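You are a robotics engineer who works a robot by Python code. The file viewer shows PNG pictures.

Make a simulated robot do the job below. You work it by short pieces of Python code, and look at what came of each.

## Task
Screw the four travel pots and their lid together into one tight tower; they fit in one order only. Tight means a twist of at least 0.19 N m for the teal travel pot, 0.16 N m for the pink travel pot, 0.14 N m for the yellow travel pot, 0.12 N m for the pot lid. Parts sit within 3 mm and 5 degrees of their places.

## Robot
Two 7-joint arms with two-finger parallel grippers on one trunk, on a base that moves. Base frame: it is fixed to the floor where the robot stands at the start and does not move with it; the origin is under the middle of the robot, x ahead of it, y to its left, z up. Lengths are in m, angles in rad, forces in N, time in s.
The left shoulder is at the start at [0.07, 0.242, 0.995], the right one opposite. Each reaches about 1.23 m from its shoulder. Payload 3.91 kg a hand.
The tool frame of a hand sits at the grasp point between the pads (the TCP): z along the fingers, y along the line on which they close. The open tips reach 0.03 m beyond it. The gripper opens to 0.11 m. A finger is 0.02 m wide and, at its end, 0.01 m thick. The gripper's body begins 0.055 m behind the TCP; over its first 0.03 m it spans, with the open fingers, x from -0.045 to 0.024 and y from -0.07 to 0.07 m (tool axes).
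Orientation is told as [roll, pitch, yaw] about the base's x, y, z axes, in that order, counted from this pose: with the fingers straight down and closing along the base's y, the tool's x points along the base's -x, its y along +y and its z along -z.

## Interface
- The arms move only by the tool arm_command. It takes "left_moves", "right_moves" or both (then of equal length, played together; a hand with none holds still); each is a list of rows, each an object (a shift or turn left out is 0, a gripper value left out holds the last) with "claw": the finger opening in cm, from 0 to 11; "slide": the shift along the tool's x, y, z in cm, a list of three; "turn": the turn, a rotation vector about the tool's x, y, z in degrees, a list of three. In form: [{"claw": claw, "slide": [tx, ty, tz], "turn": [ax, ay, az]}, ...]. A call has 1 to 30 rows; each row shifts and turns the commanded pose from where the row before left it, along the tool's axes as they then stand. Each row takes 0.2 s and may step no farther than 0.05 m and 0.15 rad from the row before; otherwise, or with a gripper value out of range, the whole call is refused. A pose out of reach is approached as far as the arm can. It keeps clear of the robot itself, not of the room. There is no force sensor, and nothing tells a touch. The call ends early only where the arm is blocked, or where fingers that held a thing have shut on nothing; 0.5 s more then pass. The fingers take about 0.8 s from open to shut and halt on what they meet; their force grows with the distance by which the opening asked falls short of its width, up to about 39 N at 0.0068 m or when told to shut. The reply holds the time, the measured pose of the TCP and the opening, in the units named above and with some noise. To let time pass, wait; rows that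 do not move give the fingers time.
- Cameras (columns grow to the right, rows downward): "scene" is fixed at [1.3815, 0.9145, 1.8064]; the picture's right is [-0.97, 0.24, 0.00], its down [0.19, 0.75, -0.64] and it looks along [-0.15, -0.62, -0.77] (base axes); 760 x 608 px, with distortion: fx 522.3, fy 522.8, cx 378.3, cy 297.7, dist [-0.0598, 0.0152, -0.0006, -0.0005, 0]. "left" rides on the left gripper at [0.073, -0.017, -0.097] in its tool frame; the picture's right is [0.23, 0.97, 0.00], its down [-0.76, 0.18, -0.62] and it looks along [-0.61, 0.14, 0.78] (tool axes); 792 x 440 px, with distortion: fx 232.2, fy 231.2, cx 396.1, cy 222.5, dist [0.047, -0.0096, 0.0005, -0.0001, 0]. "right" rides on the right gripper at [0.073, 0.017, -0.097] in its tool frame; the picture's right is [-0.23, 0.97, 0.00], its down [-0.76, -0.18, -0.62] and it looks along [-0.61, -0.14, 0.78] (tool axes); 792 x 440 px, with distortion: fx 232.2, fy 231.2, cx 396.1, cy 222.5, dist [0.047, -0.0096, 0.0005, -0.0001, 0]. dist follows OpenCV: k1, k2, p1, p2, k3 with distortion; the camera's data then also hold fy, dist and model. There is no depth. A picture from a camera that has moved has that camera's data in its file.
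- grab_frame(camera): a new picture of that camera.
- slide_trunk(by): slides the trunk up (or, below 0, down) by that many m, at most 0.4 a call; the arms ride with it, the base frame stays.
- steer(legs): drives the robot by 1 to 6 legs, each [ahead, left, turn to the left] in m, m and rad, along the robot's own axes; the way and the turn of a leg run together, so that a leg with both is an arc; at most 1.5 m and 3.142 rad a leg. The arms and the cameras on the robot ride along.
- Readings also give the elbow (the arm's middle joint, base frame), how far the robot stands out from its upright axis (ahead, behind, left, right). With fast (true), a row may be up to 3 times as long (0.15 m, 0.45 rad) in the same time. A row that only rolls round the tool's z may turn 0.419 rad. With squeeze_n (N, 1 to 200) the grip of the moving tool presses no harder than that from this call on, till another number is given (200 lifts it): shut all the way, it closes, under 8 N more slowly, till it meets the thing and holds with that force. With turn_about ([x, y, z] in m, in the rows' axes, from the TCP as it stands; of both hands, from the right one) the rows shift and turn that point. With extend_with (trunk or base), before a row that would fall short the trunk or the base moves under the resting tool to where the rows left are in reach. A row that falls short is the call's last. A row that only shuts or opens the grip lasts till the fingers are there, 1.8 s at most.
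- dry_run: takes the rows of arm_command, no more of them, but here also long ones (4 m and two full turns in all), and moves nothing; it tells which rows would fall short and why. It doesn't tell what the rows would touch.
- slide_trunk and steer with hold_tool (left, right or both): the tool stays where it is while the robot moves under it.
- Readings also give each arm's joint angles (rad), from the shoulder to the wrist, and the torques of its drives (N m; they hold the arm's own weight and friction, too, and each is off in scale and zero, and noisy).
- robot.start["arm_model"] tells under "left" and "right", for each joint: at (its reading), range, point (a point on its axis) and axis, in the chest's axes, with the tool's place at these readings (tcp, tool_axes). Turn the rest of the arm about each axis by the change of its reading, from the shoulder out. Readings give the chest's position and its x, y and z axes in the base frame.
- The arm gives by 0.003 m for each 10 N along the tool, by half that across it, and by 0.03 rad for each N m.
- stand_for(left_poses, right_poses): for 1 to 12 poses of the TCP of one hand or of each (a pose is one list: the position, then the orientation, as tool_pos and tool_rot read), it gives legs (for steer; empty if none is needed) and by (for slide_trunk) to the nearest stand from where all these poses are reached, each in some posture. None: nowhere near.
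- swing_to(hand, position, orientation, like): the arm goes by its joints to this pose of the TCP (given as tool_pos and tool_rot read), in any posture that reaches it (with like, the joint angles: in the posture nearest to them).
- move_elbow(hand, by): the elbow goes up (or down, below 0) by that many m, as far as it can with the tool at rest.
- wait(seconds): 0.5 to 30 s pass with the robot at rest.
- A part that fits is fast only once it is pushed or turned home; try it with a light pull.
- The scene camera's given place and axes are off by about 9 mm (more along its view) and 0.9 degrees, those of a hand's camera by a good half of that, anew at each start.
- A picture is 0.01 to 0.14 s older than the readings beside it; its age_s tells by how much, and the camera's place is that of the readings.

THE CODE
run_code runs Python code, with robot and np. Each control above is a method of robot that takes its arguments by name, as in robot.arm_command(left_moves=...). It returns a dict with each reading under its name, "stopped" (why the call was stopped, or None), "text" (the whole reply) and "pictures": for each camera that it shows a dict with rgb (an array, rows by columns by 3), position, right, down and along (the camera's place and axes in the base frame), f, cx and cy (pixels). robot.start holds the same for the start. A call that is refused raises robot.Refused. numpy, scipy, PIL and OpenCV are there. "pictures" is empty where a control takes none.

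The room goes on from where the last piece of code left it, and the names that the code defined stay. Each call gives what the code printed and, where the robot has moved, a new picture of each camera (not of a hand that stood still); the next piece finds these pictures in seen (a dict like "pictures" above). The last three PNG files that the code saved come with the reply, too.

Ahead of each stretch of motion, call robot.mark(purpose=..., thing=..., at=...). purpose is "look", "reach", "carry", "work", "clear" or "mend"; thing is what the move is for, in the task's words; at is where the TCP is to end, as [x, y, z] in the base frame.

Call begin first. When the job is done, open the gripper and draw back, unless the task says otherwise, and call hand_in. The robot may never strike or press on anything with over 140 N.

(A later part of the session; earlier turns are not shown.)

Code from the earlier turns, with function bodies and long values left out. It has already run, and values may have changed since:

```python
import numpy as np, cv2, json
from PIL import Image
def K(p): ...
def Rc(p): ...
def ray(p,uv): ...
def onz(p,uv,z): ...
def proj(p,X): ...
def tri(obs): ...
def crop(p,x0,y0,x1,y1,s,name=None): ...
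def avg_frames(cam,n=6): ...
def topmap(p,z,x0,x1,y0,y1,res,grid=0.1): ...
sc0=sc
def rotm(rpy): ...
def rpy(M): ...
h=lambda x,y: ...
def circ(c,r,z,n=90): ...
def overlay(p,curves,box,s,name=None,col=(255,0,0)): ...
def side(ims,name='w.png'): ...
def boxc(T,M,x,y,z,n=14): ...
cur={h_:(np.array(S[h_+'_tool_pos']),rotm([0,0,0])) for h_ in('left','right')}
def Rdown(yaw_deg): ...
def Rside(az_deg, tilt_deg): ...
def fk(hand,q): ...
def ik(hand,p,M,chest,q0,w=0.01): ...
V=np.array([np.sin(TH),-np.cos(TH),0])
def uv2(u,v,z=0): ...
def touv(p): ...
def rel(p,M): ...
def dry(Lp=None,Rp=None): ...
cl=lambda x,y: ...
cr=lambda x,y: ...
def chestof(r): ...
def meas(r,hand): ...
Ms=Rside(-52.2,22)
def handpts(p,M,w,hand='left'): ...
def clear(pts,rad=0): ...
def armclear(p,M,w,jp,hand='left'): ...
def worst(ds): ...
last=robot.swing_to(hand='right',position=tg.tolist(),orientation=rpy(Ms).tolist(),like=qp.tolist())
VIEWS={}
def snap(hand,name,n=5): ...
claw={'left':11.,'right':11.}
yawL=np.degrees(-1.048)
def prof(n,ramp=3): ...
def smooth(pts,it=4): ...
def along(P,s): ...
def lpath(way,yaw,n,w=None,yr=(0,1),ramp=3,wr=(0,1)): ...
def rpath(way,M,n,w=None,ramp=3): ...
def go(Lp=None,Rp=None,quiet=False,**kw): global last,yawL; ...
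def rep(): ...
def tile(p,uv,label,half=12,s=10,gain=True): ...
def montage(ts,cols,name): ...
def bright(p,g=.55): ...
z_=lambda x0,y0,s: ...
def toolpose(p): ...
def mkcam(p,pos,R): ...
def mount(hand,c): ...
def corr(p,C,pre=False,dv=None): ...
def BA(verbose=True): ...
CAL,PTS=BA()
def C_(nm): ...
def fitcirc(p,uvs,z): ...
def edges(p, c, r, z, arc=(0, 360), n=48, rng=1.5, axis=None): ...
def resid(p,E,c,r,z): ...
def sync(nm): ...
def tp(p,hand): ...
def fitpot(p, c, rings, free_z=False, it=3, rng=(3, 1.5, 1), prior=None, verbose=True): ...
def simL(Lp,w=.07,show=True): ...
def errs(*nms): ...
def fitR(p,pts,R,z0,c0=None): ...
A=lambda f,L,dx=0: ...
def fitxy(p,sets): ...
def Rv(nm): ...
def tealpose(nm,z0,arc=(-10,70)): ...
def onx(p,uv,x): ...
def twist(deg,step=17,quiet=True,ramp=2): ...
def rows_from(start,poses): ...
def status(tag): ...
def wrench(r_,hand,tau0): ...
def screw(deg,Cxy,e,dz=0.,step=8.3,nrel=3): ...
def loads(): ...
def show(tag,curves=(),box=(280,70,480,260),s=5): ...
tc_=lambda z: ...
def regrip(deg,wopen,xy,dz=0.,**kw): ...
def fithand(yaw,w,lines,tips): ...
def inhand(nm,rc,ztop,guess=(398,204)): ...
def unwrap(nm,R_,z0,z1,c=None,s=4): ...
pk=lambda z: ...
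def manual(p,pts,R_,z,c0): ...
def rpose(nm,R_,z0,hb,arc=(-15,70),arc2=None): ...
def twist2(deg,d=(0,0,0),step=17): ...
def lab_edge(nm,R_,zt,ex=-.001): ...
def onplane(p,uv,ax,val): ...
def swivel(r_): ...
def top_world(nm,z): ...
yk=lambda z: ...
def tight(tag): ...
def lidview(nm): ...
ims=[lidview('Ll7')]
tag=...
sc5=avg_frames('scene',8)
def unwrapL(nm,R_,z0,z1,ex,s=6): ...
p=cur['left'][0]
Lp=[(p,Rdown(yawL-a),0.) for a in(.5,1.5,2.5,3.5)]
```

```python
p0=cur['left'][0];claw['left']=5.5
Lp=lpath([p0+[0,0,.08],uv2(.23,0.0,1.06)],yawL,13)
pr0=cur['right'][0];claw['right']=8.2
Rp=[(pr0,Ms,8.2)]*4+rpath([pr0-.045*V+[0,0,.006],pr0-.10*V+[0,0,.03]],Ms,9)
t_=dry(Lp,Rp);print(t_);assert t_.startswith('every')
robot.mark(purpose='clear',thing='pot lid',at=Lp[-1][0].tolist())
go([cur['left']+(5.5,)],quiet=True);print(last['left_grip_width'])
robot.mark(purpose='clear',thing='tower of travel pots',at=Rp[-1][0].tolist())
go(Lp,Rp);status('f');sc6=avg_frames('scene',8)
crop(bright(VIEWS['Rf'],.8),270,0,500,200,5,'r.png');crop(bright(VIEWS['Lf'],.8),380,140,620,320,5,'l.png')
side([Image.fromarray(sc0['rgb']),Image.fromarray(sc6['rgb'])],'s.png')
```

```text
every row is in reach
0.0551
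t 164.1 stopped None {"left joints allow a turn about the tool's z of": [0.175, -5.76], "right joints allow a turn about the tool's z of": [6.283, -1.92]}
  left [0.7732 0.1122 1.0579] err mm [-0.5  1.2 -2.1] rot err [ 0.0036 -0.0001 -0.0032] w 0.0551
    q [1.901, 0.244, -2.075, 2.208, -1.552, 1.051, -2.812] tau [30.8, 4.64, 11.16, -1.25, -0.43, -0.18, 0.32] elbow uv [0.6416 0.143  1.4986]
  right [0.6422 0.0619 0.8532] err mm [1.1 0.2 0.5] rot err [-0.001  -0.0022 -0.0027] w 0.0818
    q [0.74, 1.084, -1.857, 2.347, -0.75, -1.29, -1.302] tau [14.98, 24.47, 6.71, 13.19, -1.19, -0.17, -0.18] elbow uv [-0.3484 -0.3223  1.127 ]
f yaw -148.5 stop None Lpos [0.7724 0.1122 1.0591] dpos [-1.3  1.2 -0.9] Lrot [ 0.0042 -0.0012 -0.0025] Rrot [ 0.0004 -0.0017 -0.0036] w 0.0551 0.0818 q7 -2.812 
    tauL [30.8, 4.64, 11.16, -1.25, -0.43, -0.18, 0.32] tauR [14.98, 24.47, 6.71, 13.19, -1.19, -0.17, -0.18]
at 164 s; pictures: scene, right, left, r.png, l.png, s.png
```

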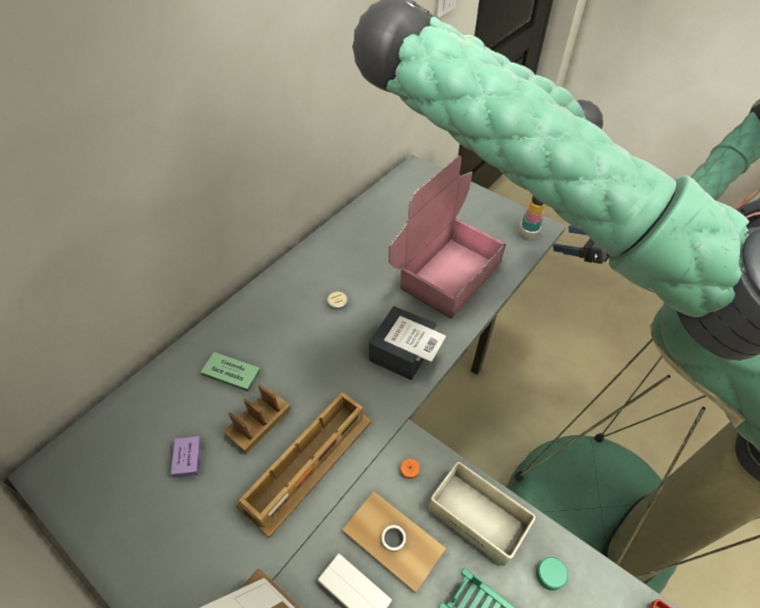

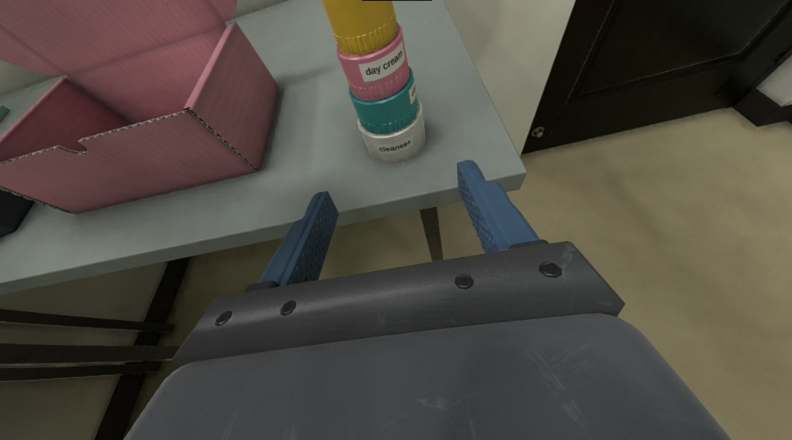

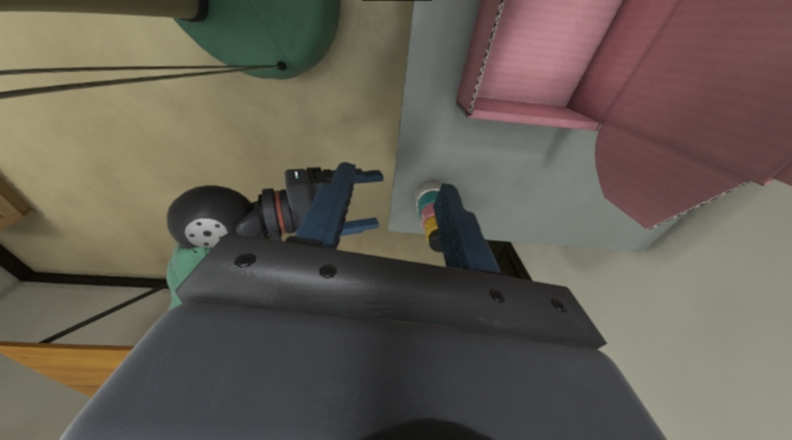

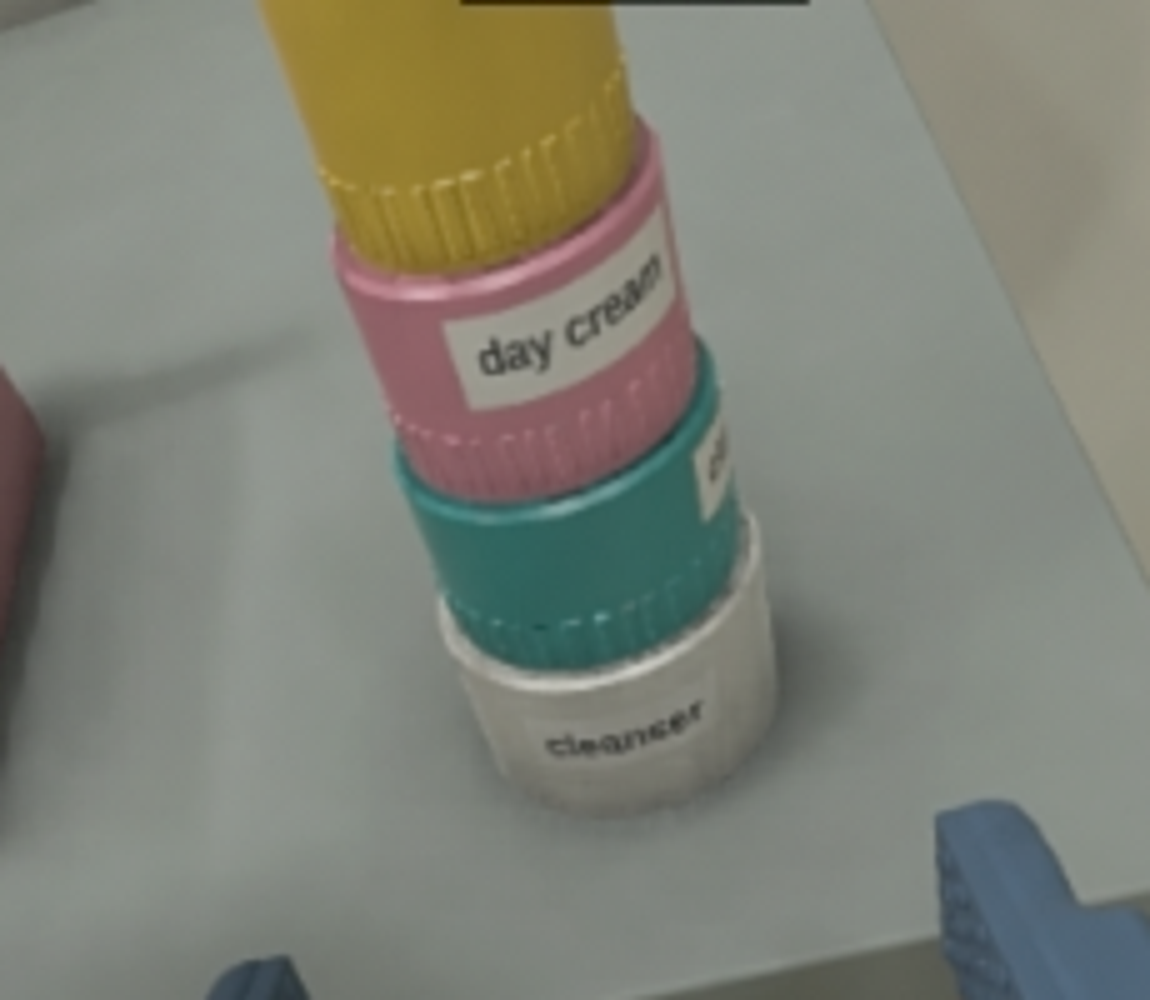

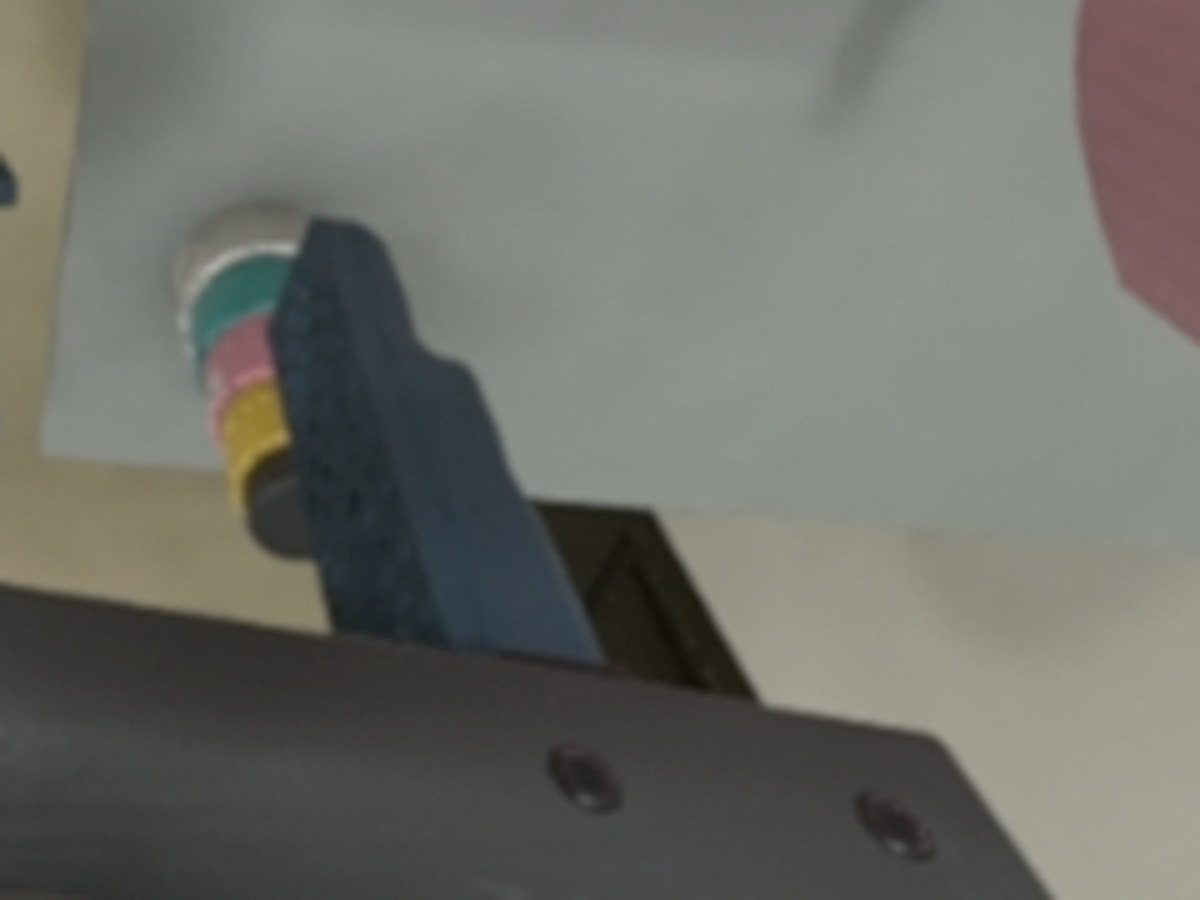

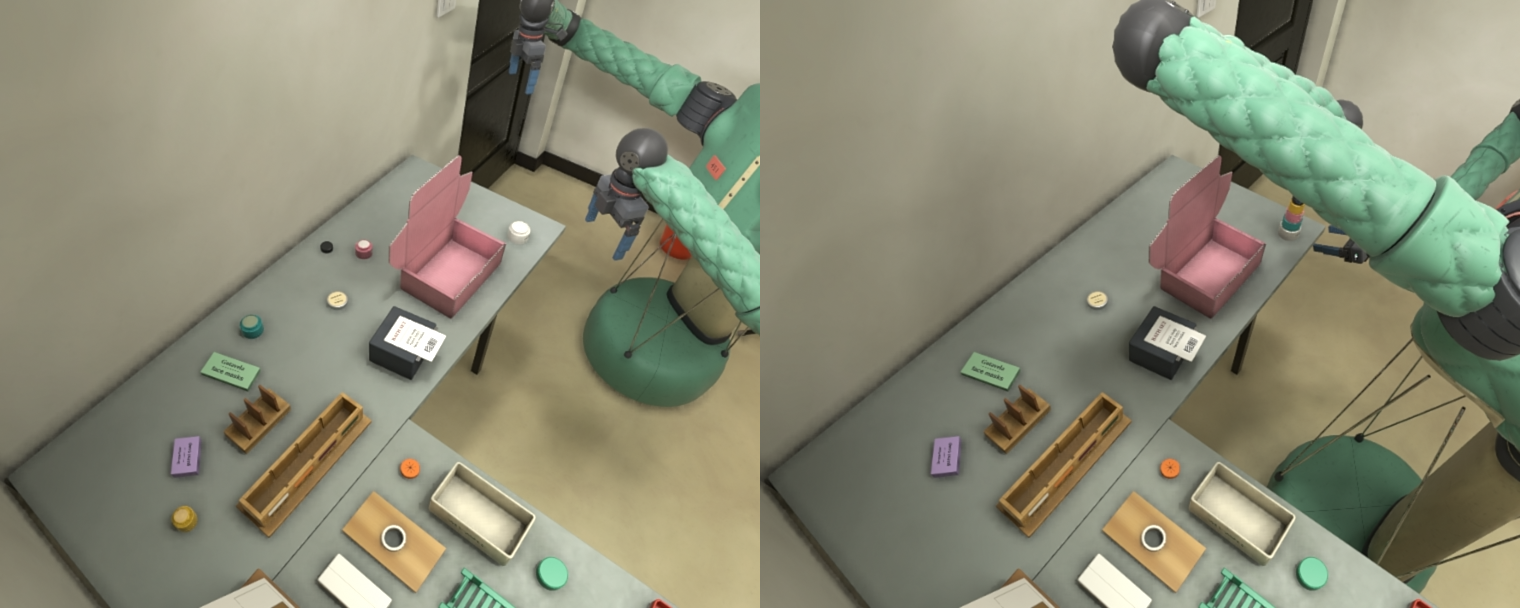

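Request:
hand_in()

```text
Handed in.
```

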